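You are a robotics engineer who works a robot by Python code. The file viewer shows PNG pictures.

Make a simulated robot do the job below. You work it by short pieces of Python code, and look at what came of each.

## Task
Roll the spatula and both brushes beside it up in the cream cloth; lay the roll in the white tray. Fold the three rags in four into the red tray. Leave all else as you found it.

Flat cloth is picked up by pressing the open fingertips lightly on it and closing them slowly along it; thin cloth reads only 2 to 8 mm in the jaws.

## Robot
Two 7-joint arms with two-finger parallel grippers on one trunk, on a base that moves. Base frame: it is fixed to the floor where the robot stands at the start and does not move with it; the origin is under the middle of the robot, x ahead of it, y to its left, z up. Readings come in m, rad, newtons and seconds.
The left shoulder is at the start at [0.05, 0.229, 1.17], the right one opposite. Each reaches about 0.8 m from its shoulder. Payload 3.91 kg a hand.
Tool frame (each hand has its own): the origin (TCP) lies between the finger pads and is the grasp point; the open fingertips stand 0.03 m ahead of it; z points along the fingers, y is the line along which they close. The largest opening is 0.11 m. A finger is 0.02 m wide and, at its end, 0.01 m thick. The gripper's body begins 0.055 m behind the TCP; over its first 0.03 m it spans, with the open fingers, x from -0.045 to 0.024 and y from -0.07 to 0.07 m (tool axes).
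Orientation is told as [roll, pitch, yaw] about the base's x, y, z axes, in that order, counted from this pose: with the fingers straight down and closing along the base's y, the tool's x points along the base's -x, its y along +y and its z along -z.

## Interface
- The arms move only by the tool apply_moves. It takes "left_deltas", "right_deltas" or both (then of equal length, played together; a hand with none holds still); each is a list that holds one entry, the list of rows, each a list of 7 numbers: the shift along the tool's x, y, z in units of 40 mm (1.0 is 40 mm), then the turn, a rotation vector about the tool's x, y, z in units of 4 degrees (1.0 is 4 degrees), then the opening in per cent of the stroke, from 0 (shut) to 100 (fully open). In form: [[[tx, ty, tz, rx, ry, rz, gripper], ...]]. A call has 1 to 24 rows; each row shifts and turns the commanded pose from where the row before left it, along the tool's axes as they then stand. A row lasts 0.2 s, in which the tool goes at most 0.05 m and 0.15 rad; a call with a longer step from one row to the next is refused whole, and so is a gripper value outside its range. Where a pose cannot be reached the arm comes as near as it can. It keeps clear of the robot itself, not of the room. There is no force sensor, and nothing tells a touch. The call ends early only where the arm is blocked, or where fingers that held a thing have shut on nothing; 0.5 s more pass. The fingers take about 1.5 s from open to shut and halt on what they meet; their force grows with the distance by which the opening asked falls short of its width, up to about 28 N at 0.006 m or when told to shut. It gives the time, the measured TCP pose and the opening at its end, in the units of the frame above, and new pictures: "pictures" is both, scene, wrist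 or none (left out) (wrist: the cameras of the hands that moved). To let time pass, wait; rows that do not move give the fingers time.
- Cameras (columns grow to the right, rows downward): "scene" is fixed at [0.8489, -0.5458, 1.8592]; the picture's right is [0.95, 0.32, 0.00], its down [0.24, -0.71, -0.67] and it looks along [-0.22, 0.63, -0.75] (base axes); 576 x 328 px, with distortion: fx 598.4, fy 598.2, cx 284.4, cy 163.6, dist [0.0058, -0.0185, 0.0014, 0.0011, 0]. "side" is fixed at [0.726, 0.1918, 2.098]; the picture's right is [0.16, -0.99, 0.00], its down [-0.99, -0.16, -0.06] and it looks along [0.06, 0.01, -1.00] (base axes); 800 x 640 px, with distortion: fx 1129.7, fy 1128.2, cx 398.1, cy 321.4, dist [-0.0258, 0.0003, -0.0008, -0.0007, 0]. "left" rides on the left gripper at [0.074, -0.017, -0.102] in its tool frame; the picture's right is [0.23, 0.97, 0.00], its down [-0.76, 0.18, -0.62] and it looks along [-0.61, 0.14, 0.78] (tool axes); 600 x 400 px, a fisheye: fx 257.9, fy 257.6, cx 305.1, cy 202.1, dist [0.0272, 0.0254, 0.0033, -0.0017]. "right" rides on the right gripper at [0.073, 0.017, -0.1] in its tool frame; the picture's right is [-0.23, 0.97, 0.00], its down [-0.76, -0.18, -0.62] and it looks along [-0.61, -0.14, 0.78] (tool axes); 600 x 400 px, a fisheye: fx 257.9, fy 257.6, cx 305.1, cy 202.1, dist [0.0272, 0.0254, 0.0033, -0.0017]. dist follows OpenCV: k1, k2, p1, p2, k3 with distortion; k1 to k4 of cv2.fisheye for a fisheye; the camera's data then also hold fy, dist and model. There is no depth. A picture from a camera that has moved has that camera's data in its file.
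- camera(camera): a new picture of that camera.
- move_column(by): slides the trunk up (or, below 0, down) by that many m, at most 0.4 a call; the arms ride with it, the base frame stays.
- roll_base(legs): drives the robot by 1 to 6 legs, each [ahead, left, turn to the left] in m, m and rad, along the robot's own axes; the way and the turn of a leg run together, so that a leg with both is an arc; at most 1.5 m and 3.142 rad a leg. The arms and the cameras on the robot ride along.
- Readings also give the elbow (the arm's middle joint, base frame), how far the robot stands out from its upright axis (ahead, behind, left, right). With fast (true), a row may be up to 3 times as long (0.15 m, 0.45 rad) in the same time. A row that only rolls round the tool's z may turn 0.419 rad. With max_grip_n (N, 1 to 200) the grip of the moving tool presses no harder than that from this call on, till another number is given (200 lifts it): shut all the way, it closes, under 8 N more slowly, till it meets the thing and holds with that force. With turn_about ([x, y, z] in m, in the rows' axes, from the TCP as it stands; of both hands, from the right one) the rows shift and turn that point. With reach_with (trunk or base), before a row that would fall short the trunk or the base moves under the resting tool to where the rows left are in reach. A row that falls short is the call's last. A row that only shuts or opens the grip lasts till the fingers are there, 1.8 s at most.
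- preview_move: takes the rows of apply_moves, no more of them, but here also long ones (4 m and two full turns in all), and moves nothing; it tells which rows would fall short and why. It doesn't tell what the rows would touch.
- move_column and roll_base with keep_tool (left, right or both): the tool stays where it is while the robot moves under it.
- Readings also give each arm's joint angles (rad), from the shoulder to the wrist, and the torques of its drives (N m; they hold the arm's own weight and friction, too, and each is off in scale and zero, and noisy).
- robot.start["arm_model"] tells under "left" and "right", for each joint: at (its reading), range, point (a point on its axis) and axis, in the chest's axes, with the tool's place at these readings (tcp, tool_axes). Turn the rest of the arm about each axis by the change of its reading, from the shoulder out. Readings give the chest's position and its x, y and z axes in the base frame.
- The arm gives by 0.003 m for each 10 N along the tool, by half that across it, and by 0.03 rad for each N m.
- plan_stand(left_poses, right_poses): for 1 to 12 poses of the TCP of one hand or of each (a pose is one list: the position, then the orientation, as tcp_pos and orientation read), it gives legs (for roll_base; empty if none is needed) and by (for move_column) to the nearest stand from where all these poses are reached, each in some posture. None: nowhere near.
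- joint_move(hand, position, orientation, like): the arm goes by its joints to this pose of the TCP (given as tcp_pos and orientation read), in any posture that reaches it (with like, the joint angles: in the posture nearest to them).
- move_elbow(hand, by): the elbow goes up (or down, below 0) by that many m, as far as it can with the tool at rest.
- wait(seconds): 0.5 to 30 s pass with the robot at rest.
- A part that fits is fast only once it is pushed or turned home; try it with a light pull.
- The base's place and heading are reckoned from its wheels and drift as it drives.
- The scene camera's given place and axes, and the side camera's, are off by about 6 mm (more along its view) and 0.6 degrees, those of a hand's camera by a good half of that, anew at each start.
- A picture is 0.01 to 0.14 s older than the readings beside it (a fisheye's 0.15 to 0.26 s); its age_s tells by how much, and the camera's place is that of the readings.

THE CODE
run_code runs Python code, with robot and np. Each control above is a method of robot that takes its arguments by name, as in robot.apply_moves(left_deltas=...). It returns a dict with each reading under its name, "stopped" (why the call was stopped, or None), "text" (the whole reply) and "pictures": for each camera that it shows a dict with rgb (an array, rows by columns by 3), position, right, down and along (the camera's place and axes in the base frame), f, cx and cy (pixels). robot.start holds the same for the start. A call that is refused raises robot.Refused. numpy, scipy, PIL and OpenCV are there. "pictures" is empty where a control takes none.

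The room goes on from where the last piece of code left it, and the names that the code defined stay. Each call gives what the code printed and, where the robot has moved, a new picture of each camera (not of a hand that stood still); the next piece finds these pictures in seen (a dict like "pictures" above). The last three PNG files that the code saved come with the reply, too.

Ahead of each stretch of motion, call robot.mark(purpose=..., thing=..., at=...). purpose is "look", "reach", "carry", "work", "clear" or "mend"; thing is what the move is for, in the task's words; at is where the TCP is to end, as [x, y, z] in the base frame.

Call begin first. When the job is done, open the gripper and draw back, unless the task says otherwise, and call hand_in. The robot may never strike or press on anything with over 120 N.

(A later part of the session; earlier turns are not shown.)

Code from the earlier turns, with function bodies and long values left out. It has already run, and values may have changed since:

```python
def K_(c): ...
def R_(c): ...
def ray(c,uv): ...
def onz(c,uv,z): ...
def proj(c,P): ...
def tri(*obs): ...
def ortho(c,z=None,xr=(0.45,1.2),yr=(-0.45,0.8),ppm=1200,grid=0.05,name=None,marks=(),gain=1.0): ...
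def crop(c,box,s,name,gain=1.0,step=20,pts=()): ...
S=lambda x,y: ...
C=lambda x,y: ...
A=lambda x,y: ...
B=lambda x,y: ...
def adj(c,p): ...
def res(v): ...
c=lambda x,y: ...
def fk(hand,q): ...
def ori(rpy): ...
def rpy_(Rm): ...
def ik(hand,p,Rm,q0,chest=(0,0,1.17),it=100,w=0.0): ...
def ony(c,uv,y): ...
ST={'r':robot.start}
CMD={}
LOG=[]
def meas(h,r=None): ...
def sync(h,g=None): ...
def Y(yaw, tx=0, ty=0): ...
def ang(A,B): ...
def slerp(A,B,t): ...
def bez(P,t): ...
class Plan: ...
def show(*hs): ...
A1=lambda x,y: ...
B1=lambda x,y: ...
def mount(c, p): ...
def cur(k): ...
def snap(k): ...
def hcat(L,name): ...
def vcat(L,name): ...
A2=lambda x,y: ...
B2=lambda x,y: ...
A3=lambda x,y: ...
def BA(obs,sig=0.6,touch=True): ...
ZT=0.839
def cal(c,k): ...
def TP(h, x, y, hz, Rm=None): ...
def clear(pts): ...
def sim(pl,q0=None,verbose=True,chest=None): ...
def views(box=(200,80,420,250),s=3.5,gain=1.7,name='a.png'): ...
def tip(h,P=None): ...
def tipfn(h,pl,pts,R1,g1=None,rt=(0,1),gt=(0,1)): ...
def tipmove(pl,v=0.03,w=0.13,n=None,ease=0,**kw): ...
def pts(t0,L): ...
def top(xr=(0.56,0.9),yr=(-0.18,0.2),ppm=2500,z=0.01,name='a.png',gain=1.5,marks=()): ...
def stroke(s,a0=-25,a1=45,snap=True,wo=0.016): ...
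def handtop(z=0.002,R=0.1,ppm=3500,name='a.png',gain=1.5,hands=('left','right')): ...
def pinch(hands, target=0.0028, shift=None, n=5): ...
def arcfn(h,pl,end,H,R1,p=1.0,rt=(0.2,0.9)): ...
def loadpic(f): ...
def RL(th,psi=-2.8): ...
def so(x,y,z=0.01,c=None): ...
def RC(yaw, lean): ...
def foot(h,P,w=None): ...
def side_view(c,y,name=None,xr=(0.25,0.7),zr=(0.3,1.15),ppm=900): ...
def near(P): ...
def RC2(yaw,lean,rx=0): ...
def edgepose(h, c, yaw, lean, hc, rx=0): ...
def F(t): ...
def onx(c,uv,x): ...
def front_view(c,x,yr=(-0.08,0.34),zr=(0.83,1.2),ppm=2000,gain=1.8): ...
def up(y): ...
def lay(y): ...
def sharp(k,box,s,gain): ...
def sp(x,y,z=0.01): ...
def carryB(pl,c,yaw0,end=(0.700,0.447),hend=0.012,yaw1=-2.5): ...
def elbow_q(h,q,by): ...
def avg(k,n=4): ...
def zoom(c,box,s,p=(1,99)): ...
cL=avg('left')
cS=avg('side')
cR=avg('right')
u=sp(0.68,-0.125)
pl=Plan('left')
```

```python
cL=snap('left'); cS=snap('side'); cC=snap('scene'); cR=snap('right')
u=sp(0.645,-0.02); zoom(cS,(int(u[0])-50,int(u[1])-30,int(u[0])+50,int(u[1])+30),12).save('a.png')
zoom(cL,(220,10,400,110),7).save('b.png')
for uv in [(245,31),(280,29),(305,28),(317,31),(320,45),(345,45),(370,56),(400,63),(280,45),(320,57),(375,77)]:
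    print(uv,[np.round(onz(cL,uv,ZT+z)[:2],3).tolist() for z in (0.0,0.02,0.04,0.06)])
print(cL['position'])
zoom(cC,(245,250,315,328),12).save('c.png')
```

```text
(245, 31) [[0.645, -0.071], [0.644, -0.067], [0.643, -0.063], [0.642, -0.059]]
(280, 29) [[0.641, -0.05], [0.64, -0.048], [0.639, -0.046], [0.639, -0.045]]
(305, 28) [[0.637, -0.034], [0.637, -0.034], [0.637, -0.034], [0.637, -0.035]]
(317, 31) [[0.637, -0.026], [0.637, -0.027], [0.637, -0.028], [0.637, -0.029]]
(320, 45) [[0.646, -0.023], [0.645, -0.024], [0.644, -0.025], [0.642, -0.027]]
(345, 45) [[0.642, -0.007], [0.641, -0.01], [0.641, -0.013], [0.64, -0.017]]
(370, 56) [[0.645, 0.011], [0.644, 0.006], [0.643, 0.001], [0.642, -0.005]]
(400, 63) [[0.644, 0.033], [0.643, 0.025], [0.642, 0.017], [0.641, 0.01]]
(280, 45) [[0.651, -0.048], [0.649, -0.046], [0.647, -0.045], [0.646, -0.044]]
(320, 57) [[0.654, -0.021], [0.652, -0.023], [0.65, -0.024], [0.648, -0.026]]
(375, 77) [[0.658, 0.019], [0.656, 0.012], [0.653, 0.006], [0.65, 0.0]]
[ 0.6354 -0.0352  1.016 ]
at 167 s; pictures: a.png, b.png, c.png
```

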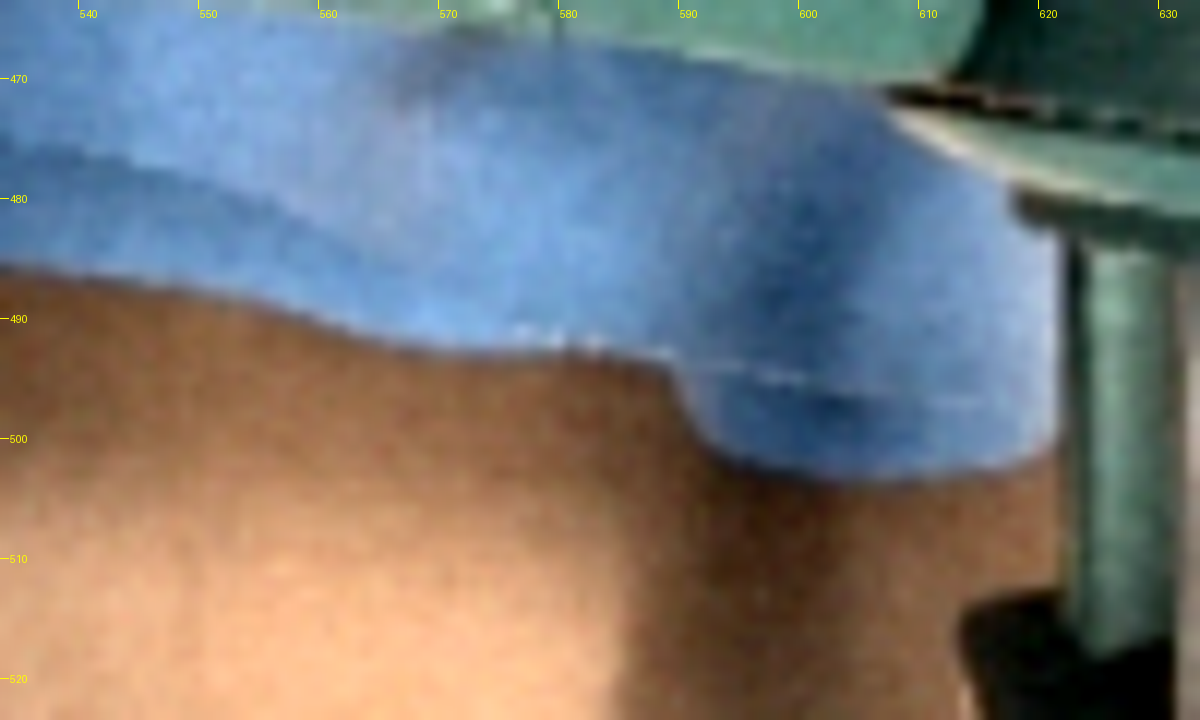

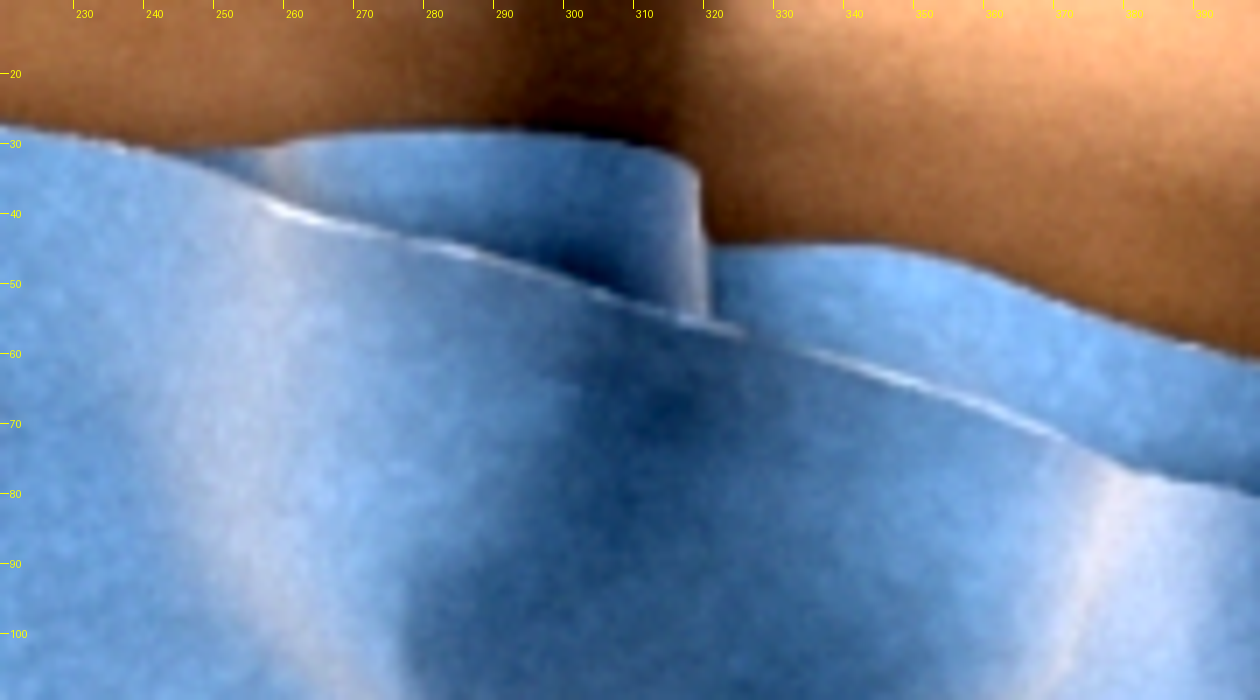

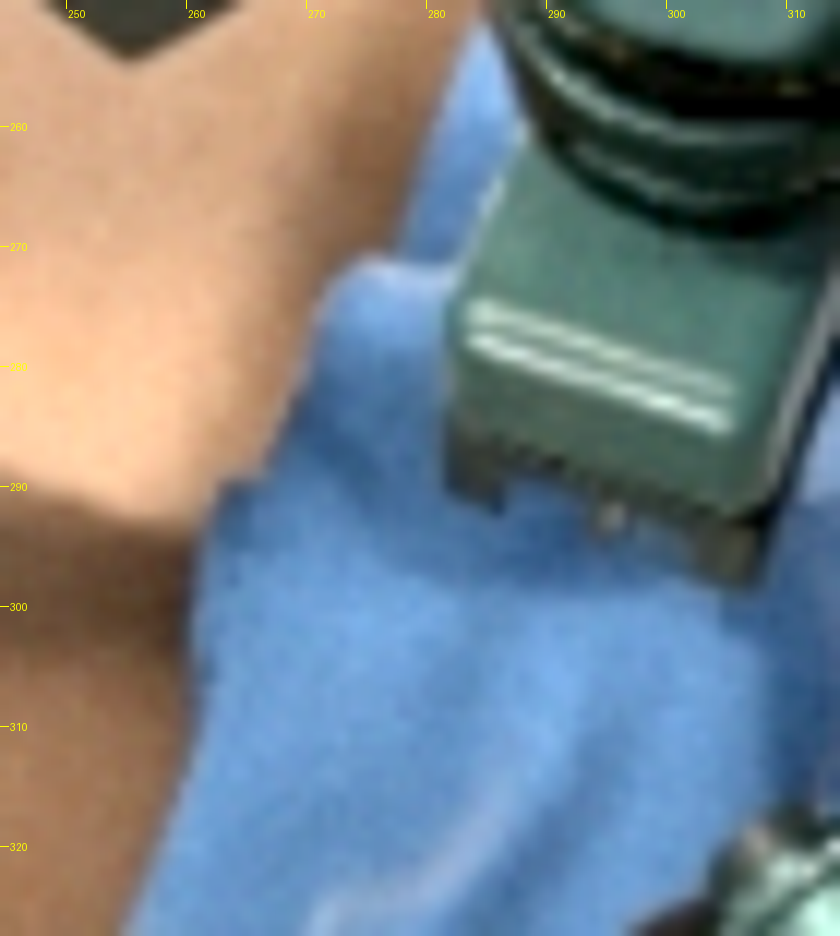

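```python
for uv in [(263,290),(261,300),(261,310),(267,288),(271,276),(274,271),(278,270)]:
    print(uv,[np.round(onz(cC,uv,ZT+z)[:2],3).tolist() for z in (0.0,0.02,0.04,0.06)])
for a,b in [((263,290),(315,31)),((273,272),(375,77)),((273,272),(360,68)),((267,288),(290,48))]:
    p,e=tri((cC,a),(cL,b)); print(np.round(p-[0,0,ZT],4),np.round(e,4))
```

```text
(263, 290) [[0.633, -0.017], [0.638, -0.028], [0.642, -0.038], [0.647, -0.049]]
(261, 300) [[0.637, -0.039], [0.642, -0.049], [0.646, -0.059], [0.65, -0.069]]
(261, 310) [[0.645, -0.058], [0.649, -0.068], [0.653, -0.077], [0.657, -0.087]]
(267, 288) [[0.639, -0.011], [0.643, -0.022], [0.648, -0.032], [0.652, -0.043]]
(271, 276) [[0.637, 0.016], [0.642, 0.005], [0.646, -0.006], [0.65, -0.017]]
(274, 271) [[0.639, 0.029], [0.643, 0.017], [0.648, 0.006], [0.652, -0.006]]
(278, 270) [[0.646, 0.034], [0.65, 0.022], [0.654, 0.01], [0.658, -0.001]]
[ 0.6377 -0.0284  0.0207] [0.0003 0.0003]
[0.65   0.0013 0.0484] [0.003 0.003]
[ 0.6493 -0.0057  0.0547] [0.0007 0.0007]
[ 0.6485 -0.0386  0.0505] [0.0016 0.0016]
at 167 s; pictures: none, as the robot has not moved
```

```python
robot.mark(purpose='mend',thing='blue rag',at=TP('left',0.712,-0.021,0.0).round(3).tolist())
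pl=Plan('left')
tipmove(pl,left=dict(pts=[[0.712,-0.021,0.024]],R1=Y(-1.5)),n=1)
tipmove(pl,left=dict(pts=[[0.712,-0.021,0.020]],R1=Y(-1.5),g1=0.062),n=4)
tipmove(pl,left=dict(pts=[[0.712,-0.021,0.006]],R1=Y(-1.5)),n=2)
tipmove(pl,left=dict(pts=[[0.712,-0.021,0.000]],R1=Y(-1.5)),n=1)
pl.run()
zoom(snap('left'),(50,0,580,300),2.6).save('a.png')
top(xr=(0.58,0.84),yr=(-0.2,0.2),ppm=3200,name='c.png',gain=2.0)
```

```text
t169.2 left tcp [ 0.7104 -0.02    0.8696] err mm [-0.3  0.7  3.7] ang 0.007 w 0.0616 elbow [0.676, 0.2721, 1.1251] tq [9.24, -0.1, 3.22, 0.08] q [1.431, 0.232, -1.772, 1.717, 1.398, -1.358, 1.489] chest z 1.1711
at 169 s; pictures: scene, left, side, a.png, c.png
```

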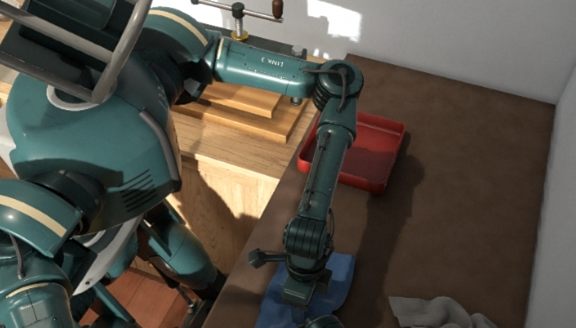

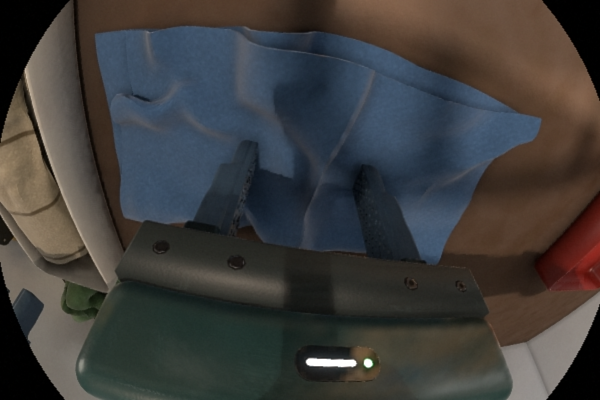

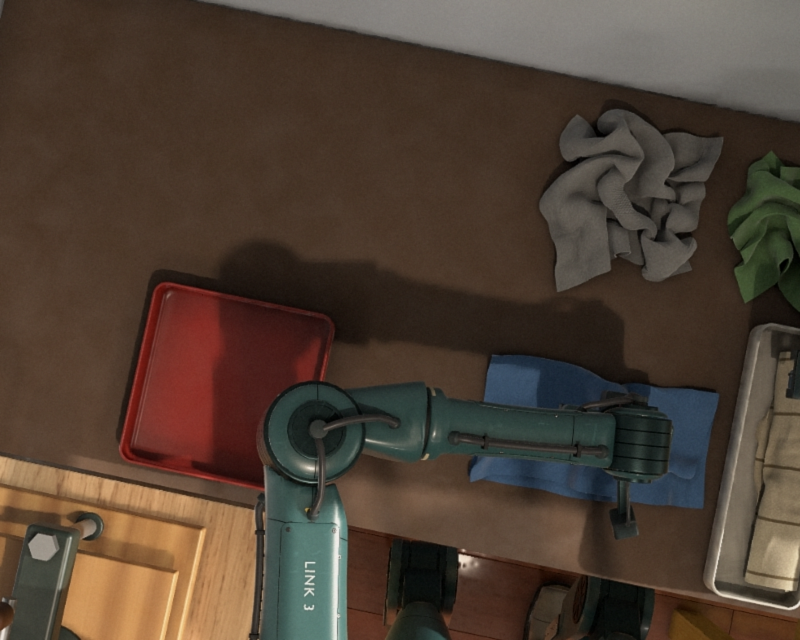

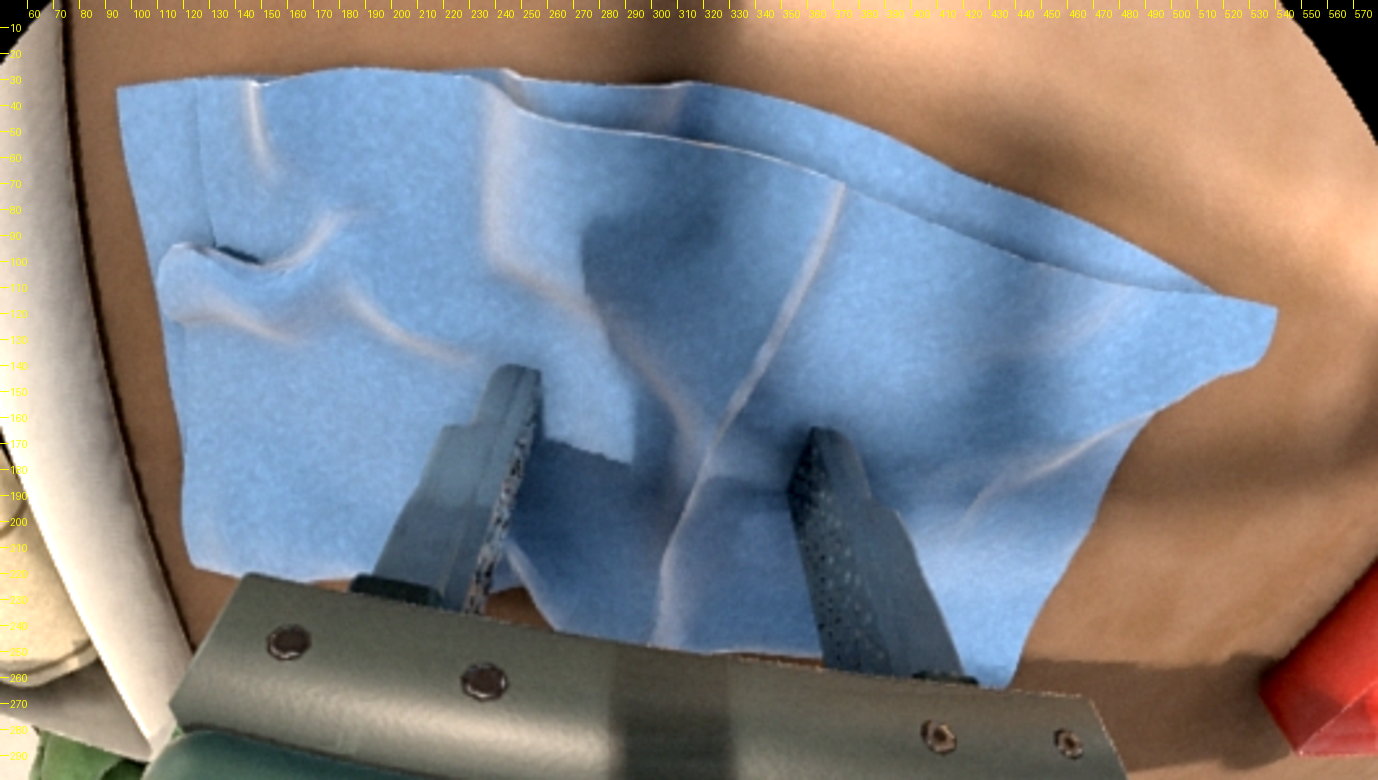

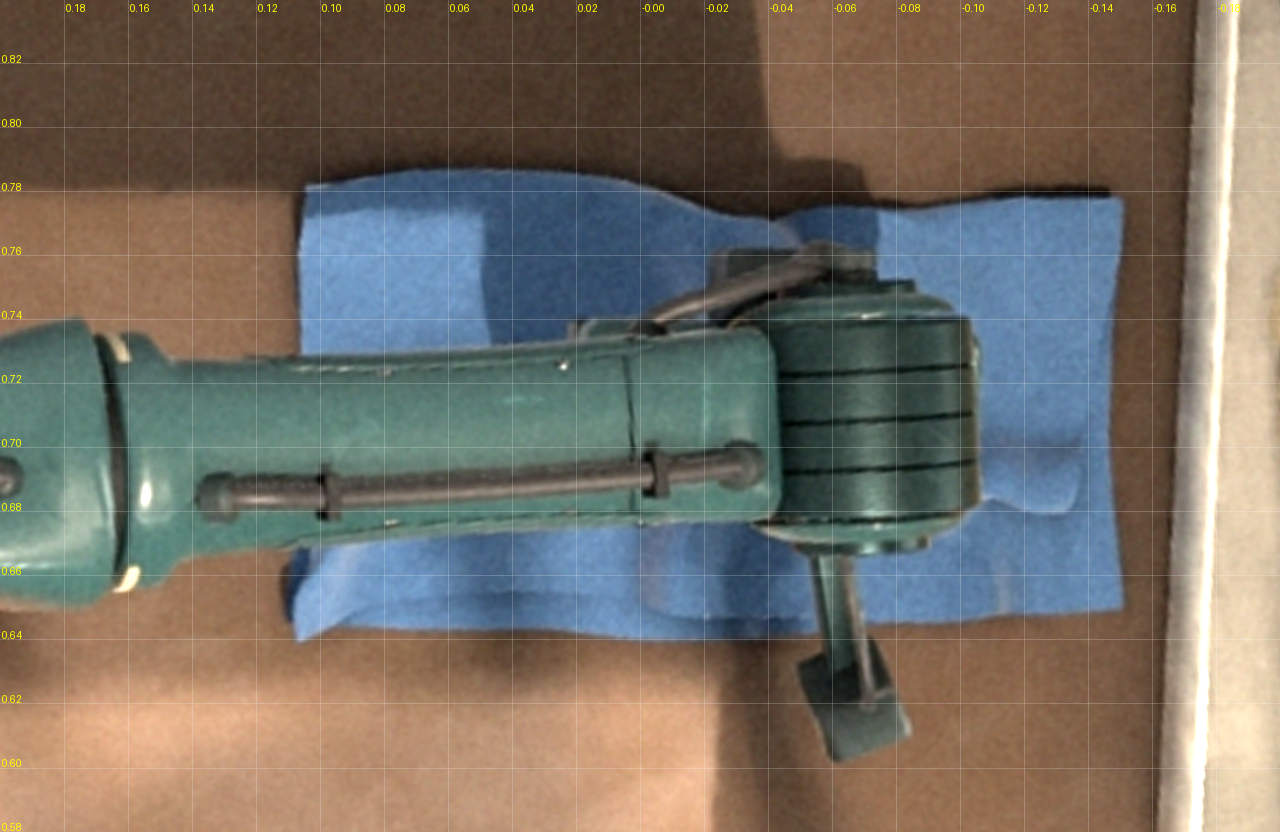

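```python
pl=Plan('left')
pl.to(n=3,left=dict(g=0.042))
tipmove(pl,left=dict(pts=[[0.712,-0.021,0.012]],R1=Y(-1.5),g1=0.03),n=2)
pl.to(n=3,left=dict(g=0.010)).to(n=1,left=dict(g=0))
pl.run()
zoom(snap('left'),(50,0,580,300),2.6).save('a.png')
```

```text
t172.6 left tcp [ 0.7105 -0.0193  0.8787] err mm [-0.2  1.4  0.8] ang 0.003 w 0.0038 elbow [0.6761, 0.2742, 1.1291] tq [12.03, -0.18, 4.93, 0.23] q [1.443, 0.237, -1.756, 1.731, 1.41, -1.379, 1.496] chest z 1.1709
at 173 s; pictures: scene, left, side, a.png
```

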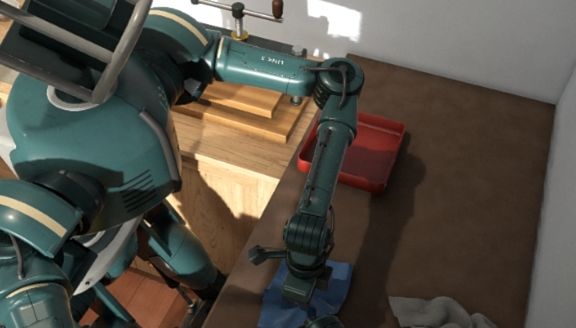

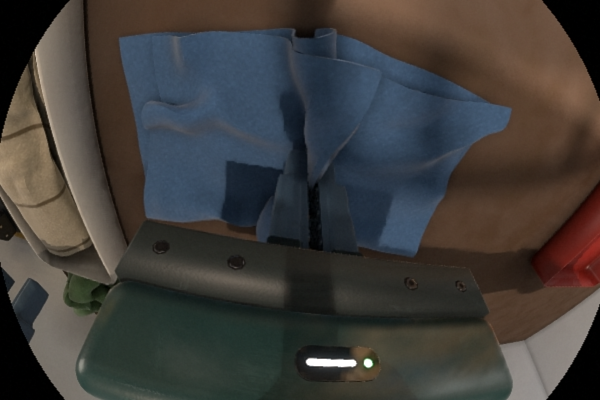

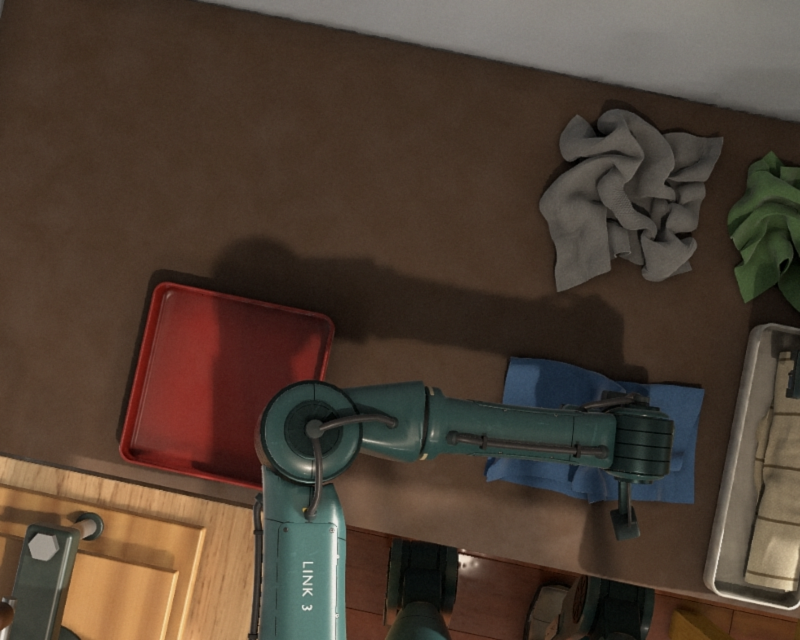

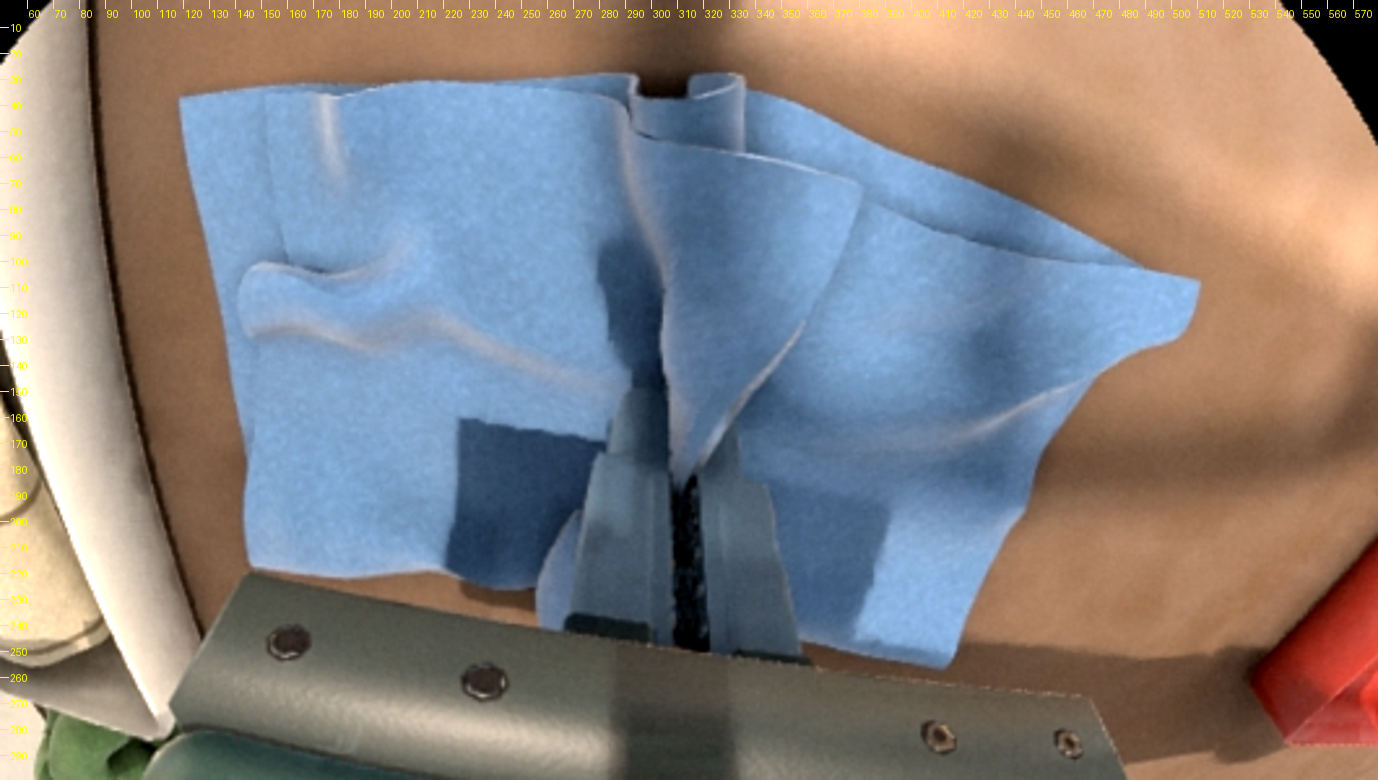

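```python
robot.mark(purpose='work',thing='blue rag',at=TP('left',0.712,-0.021,0.115).round(3).tolist())
def column(by):
    r=robot.move_column(by=by); c0=ST['r']['chest position'][2]; ST['r']=r; LOG.append(r)
    print(r['stopped'],r['chest position'],r['left_tcp_pos'],r['right_tcp_pos'],r['left_width'],r['right_width'])
    for h in ('left','right'):
        old=CMD[h][0]+[0,0,by]; sync(h); print(h,'diff to shifted cmd',np.round(CMD[h][0]-old,4))
column(0.10)
zoom(snap('left'),(100,0,520,300),3).save('a.png')
hcat([zoom(snap('scene'),(240,200,380,328),6),zoom(snap('right'),(40,100,300,300),4)],'b.png')
top(xr=(0.58,0.84),yr=(-0.2,0.2),ppm=3200,name='c.png',gain=2.0)
```

```text
None [0.3234, -0.0091, 1.2722] [0.7103, -0.02, 0.9773] [0.8027, -0.2254, 1.0555] 0.0036 0.031
left diff to shifted cmd [-0.0004  0.0007 -0.0006]
right diff to shifted cmd [-0.0002  0.0006 -0.0006]
at 174 s; pictures: scene, right, left, side, a.png, b.png, c.png
```

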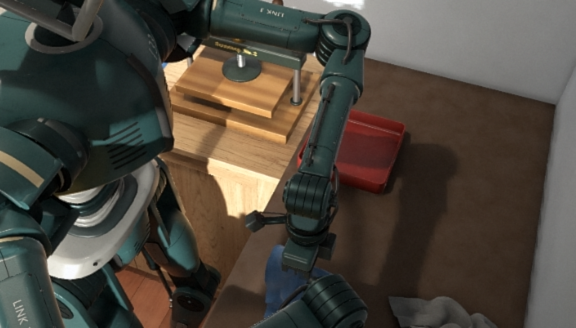

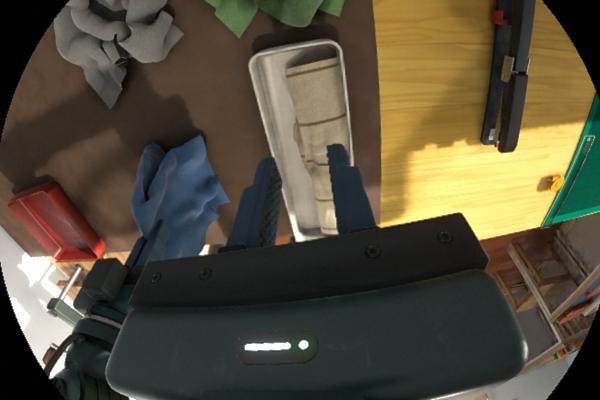

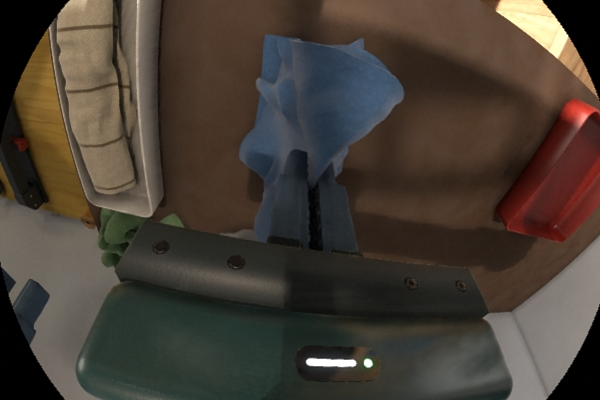

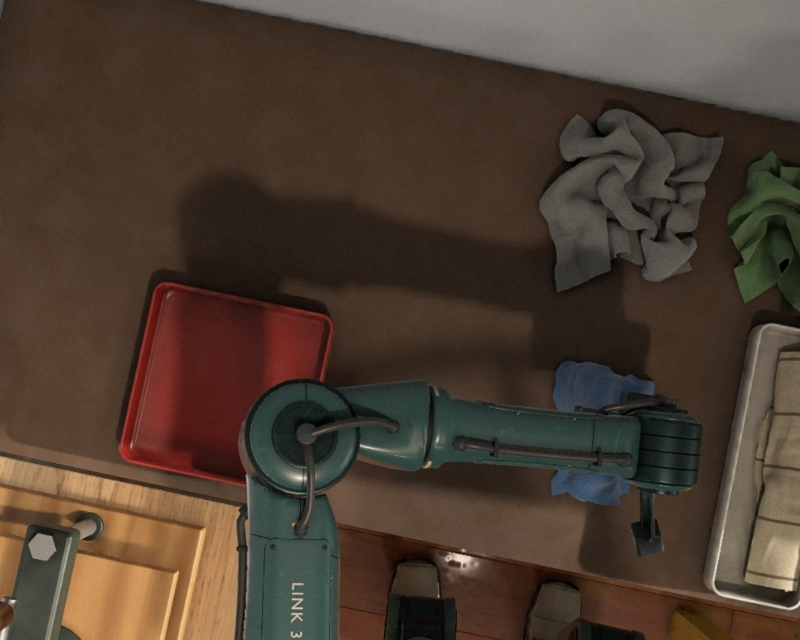

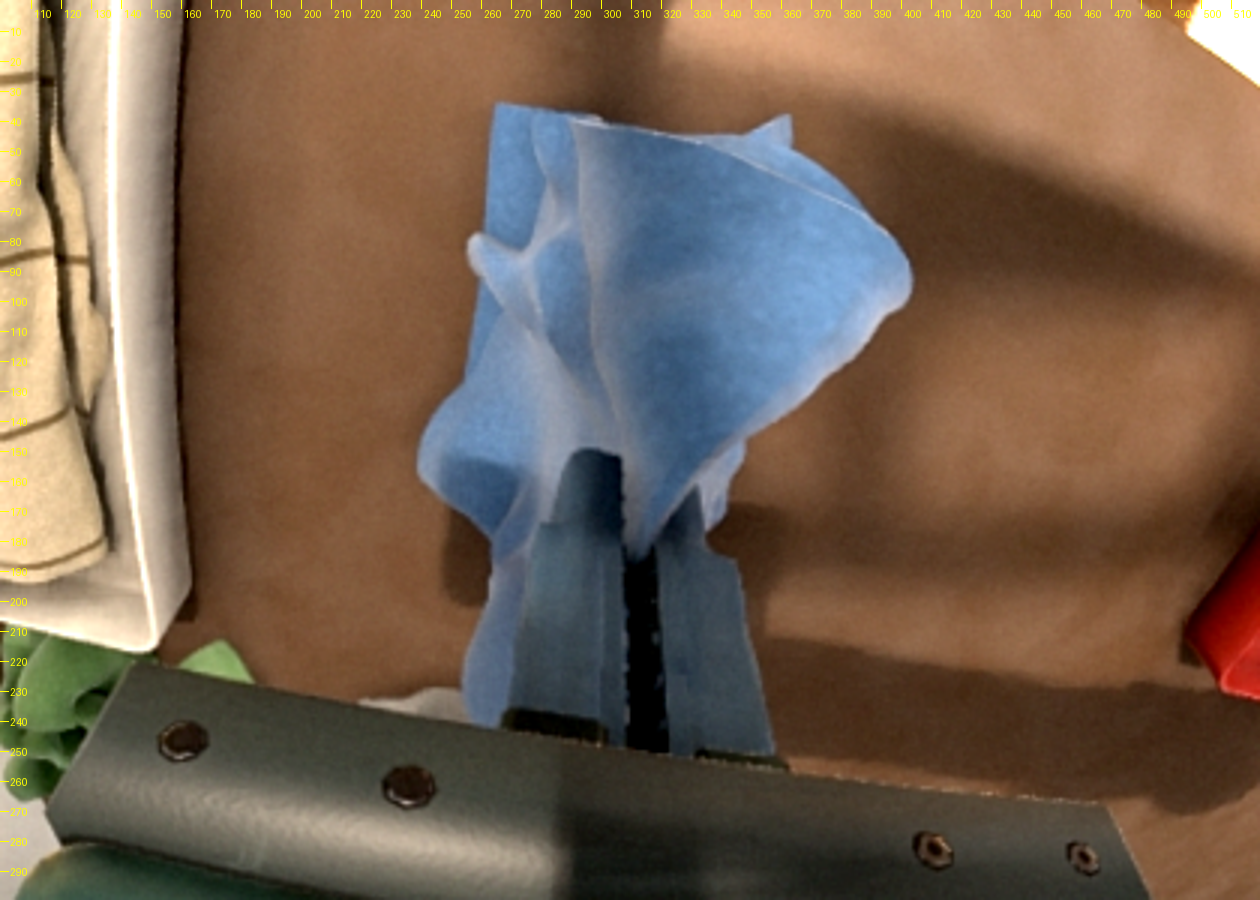

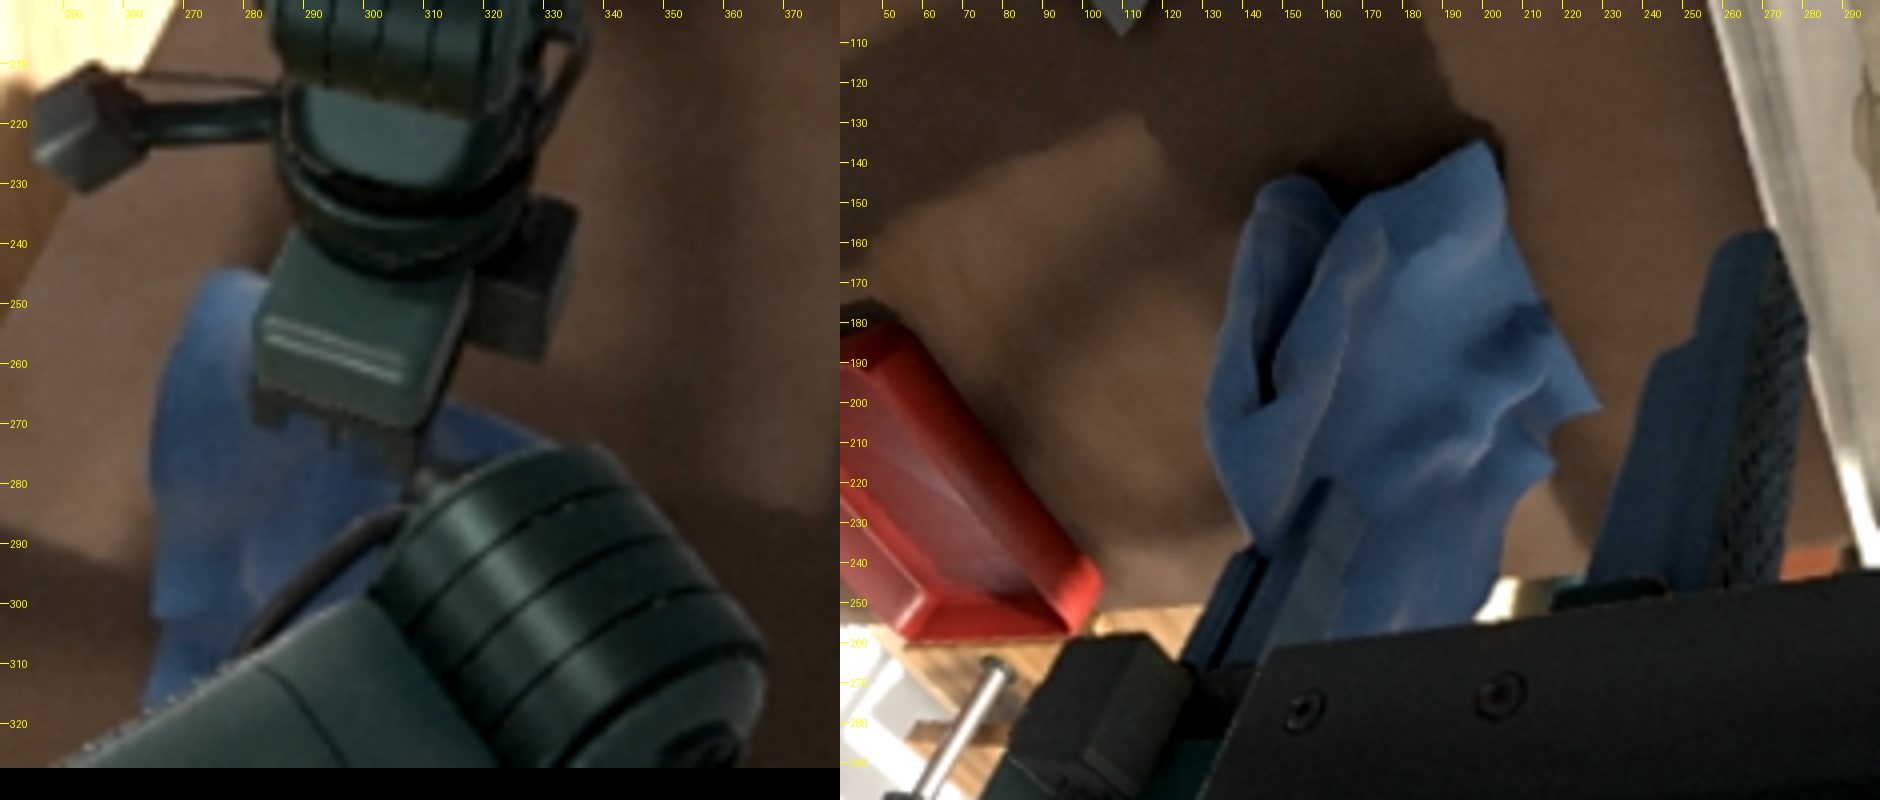

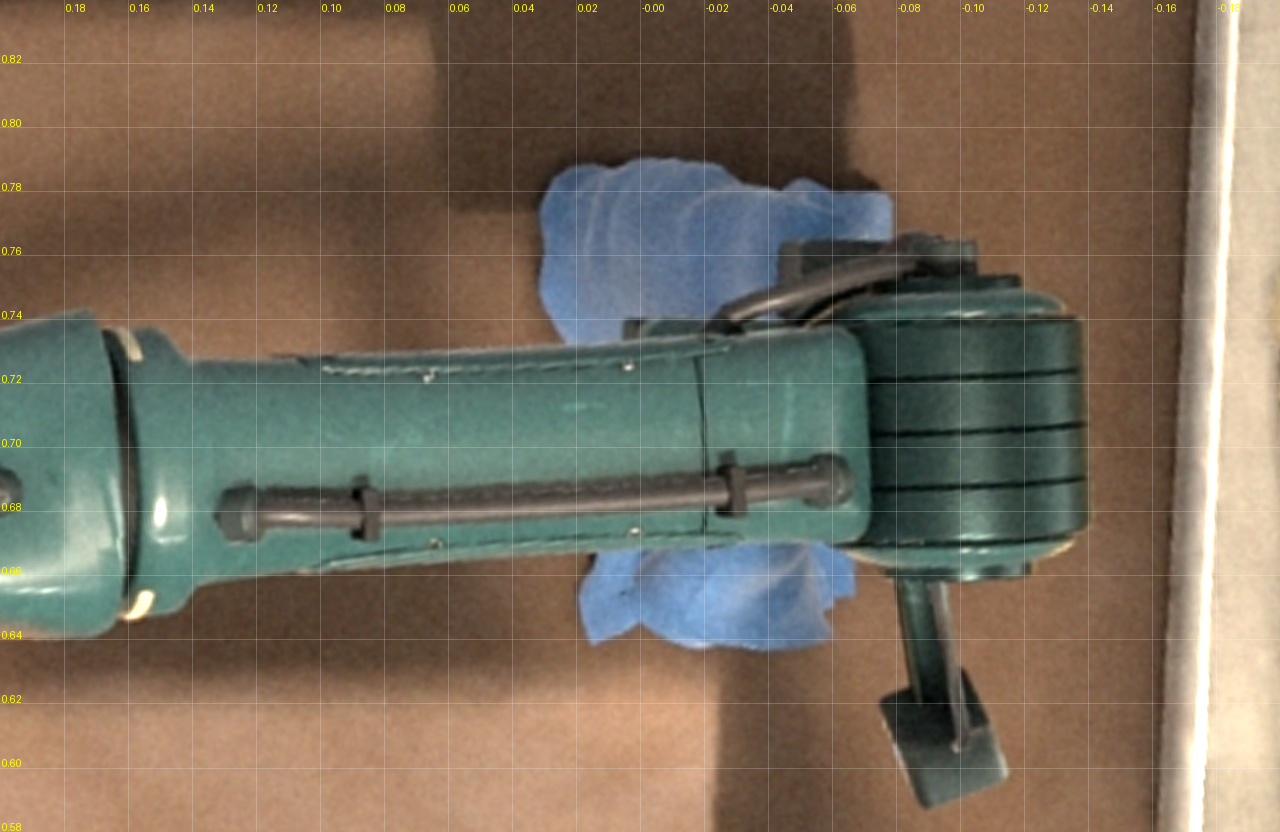

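```python
def carryB(pl,c,end=(0.700,0.432),hend=0.028,yaw1=-2.5,lean=25,hf=0.0):
    tipmove(pl,left=dict(pts=[[c[0],c[1]+0.03,0.14],[0.705,0.12,0.145],[0.704,0.24,0.135]],R1=Y(yaw1)),v=0.04,ease=0.4)
    tipmove(pl,left=dict(pts=[[0.703,0.305,0.128],[0.701,0.355,0.075+hf],[end[0],end[1],hend+hf]],R1=Y(yaw1,-lean),rt=(0.1,0.95)),v=0.025,w=0.1)
    return pl
for lean in (15,25,35):
    pl=carryB(Plan('left'),(0.712,-0.02),lean=lean); sim(pl)
pl=carryB(Plan('left'),(0.712,-0.02),lean=25); pl.preview()
print(np.round([tip('left',P) for P in pl.P['left']],3))
```

```text
left ik err 0.0002 joint margin 0.42 press clearance 0.037 end q [ 1.31  1.36 -1.9   1.54  1.84 -0.95 -0.02] elbow [0.4511 0.5194 1.2445]
left ik err 0.0002 joint margin 0.42 press clearance 0.032 end q [ 1.24  1.35 -1.87  1.4   2.14 -0.99 -0.3 ] elbow [0.4544 0.5179 1.2385]
left ik err 0.0002 joint margin 0.42 press clearance 0.025 end q [ 1.16  1.3  -1.85  1.23  2.41 -1.1  -0.54] elbow [0.4644 0.5134 1.2271]
18 rows; preview (every 1): every row is in reach
[[ 0.712 -0.02   0.111]
 [ 0.711  0.007  0.126]
 [ 0.71   0.04   0.134]
 [ 0.708  0.076  0.138]
 [ 0.707  0.111  0.139]
 [ 0.706  0.146  0.14 ]
 [ 0.705  0.18   0.139]
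 [ 0.704  0.212  0.137]
 [ 0.704  0.24   0.135]
 [ 0.704  0.263  0.131]
 [ 0.703  0.283  0.123]
 [ 0.703  0.303  0.114]
 [ 0.702  0.322  0.103]
 [ 0.702  0.34   0.091]
 [ 0.701  0.358  0.078]
 [ 0.701  0.376  0.065]
 [ 0.701  0.394  0.053]
 [ 0.7    0.413  0.04 ]
 [ 0.7    0.432  0.028]]
at 174 s; pictures: scene, side
```

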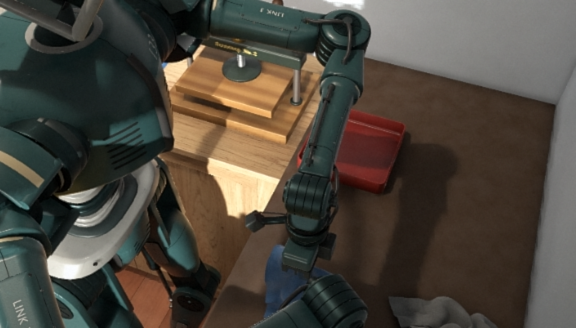

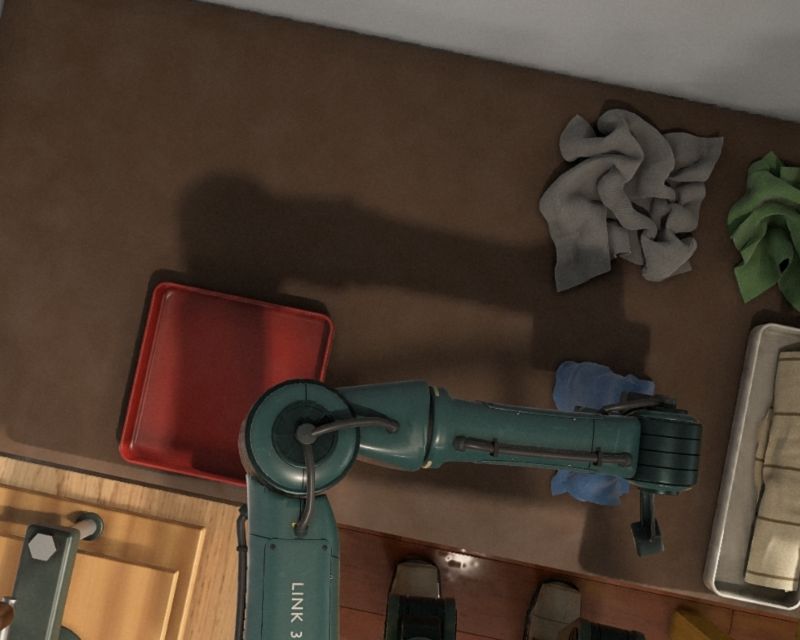

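```python
robot.mark(purpose='carry',thing='blue rag',at=TP('left',0.700,0.432,0.028,Y(-2.5,-25)).round(3).tolist())
full=carryB(Plan('left'),(0.712,-0.02),lean=25)
pl=Plan('left'); pl.P['left']=full.P['left'][:14]; pl.run()
zoom(snap('left'),(100,0,520,300),3).save('a.png')
hcat([zoom(snap('scene'),(270,90,430,230),6),zoom(snap('right'),(0,130,160,290),5.2)],'b.png')
top(xr=(0.56,0.85),yr=(0.15,0.54),ppm=3000,z=0.03,name='c.png',gain=1.8)
```

```text
t177.6 left tcp [0.7011 0.3479 0.9562] err mm [0.6 0.6 0.4] ang 0.005 w 0.0036 elbow [0.453, 0.52, 1.253] tq [7.72, 1.17, 5.14, 0.57] q [1.41, 1.368, -1.815, 1.881, 1.628, -1.087, 0.417] chest z 1.2708
at 178 s; pictures: scene, left, side, a.png, b.png, c.png
```

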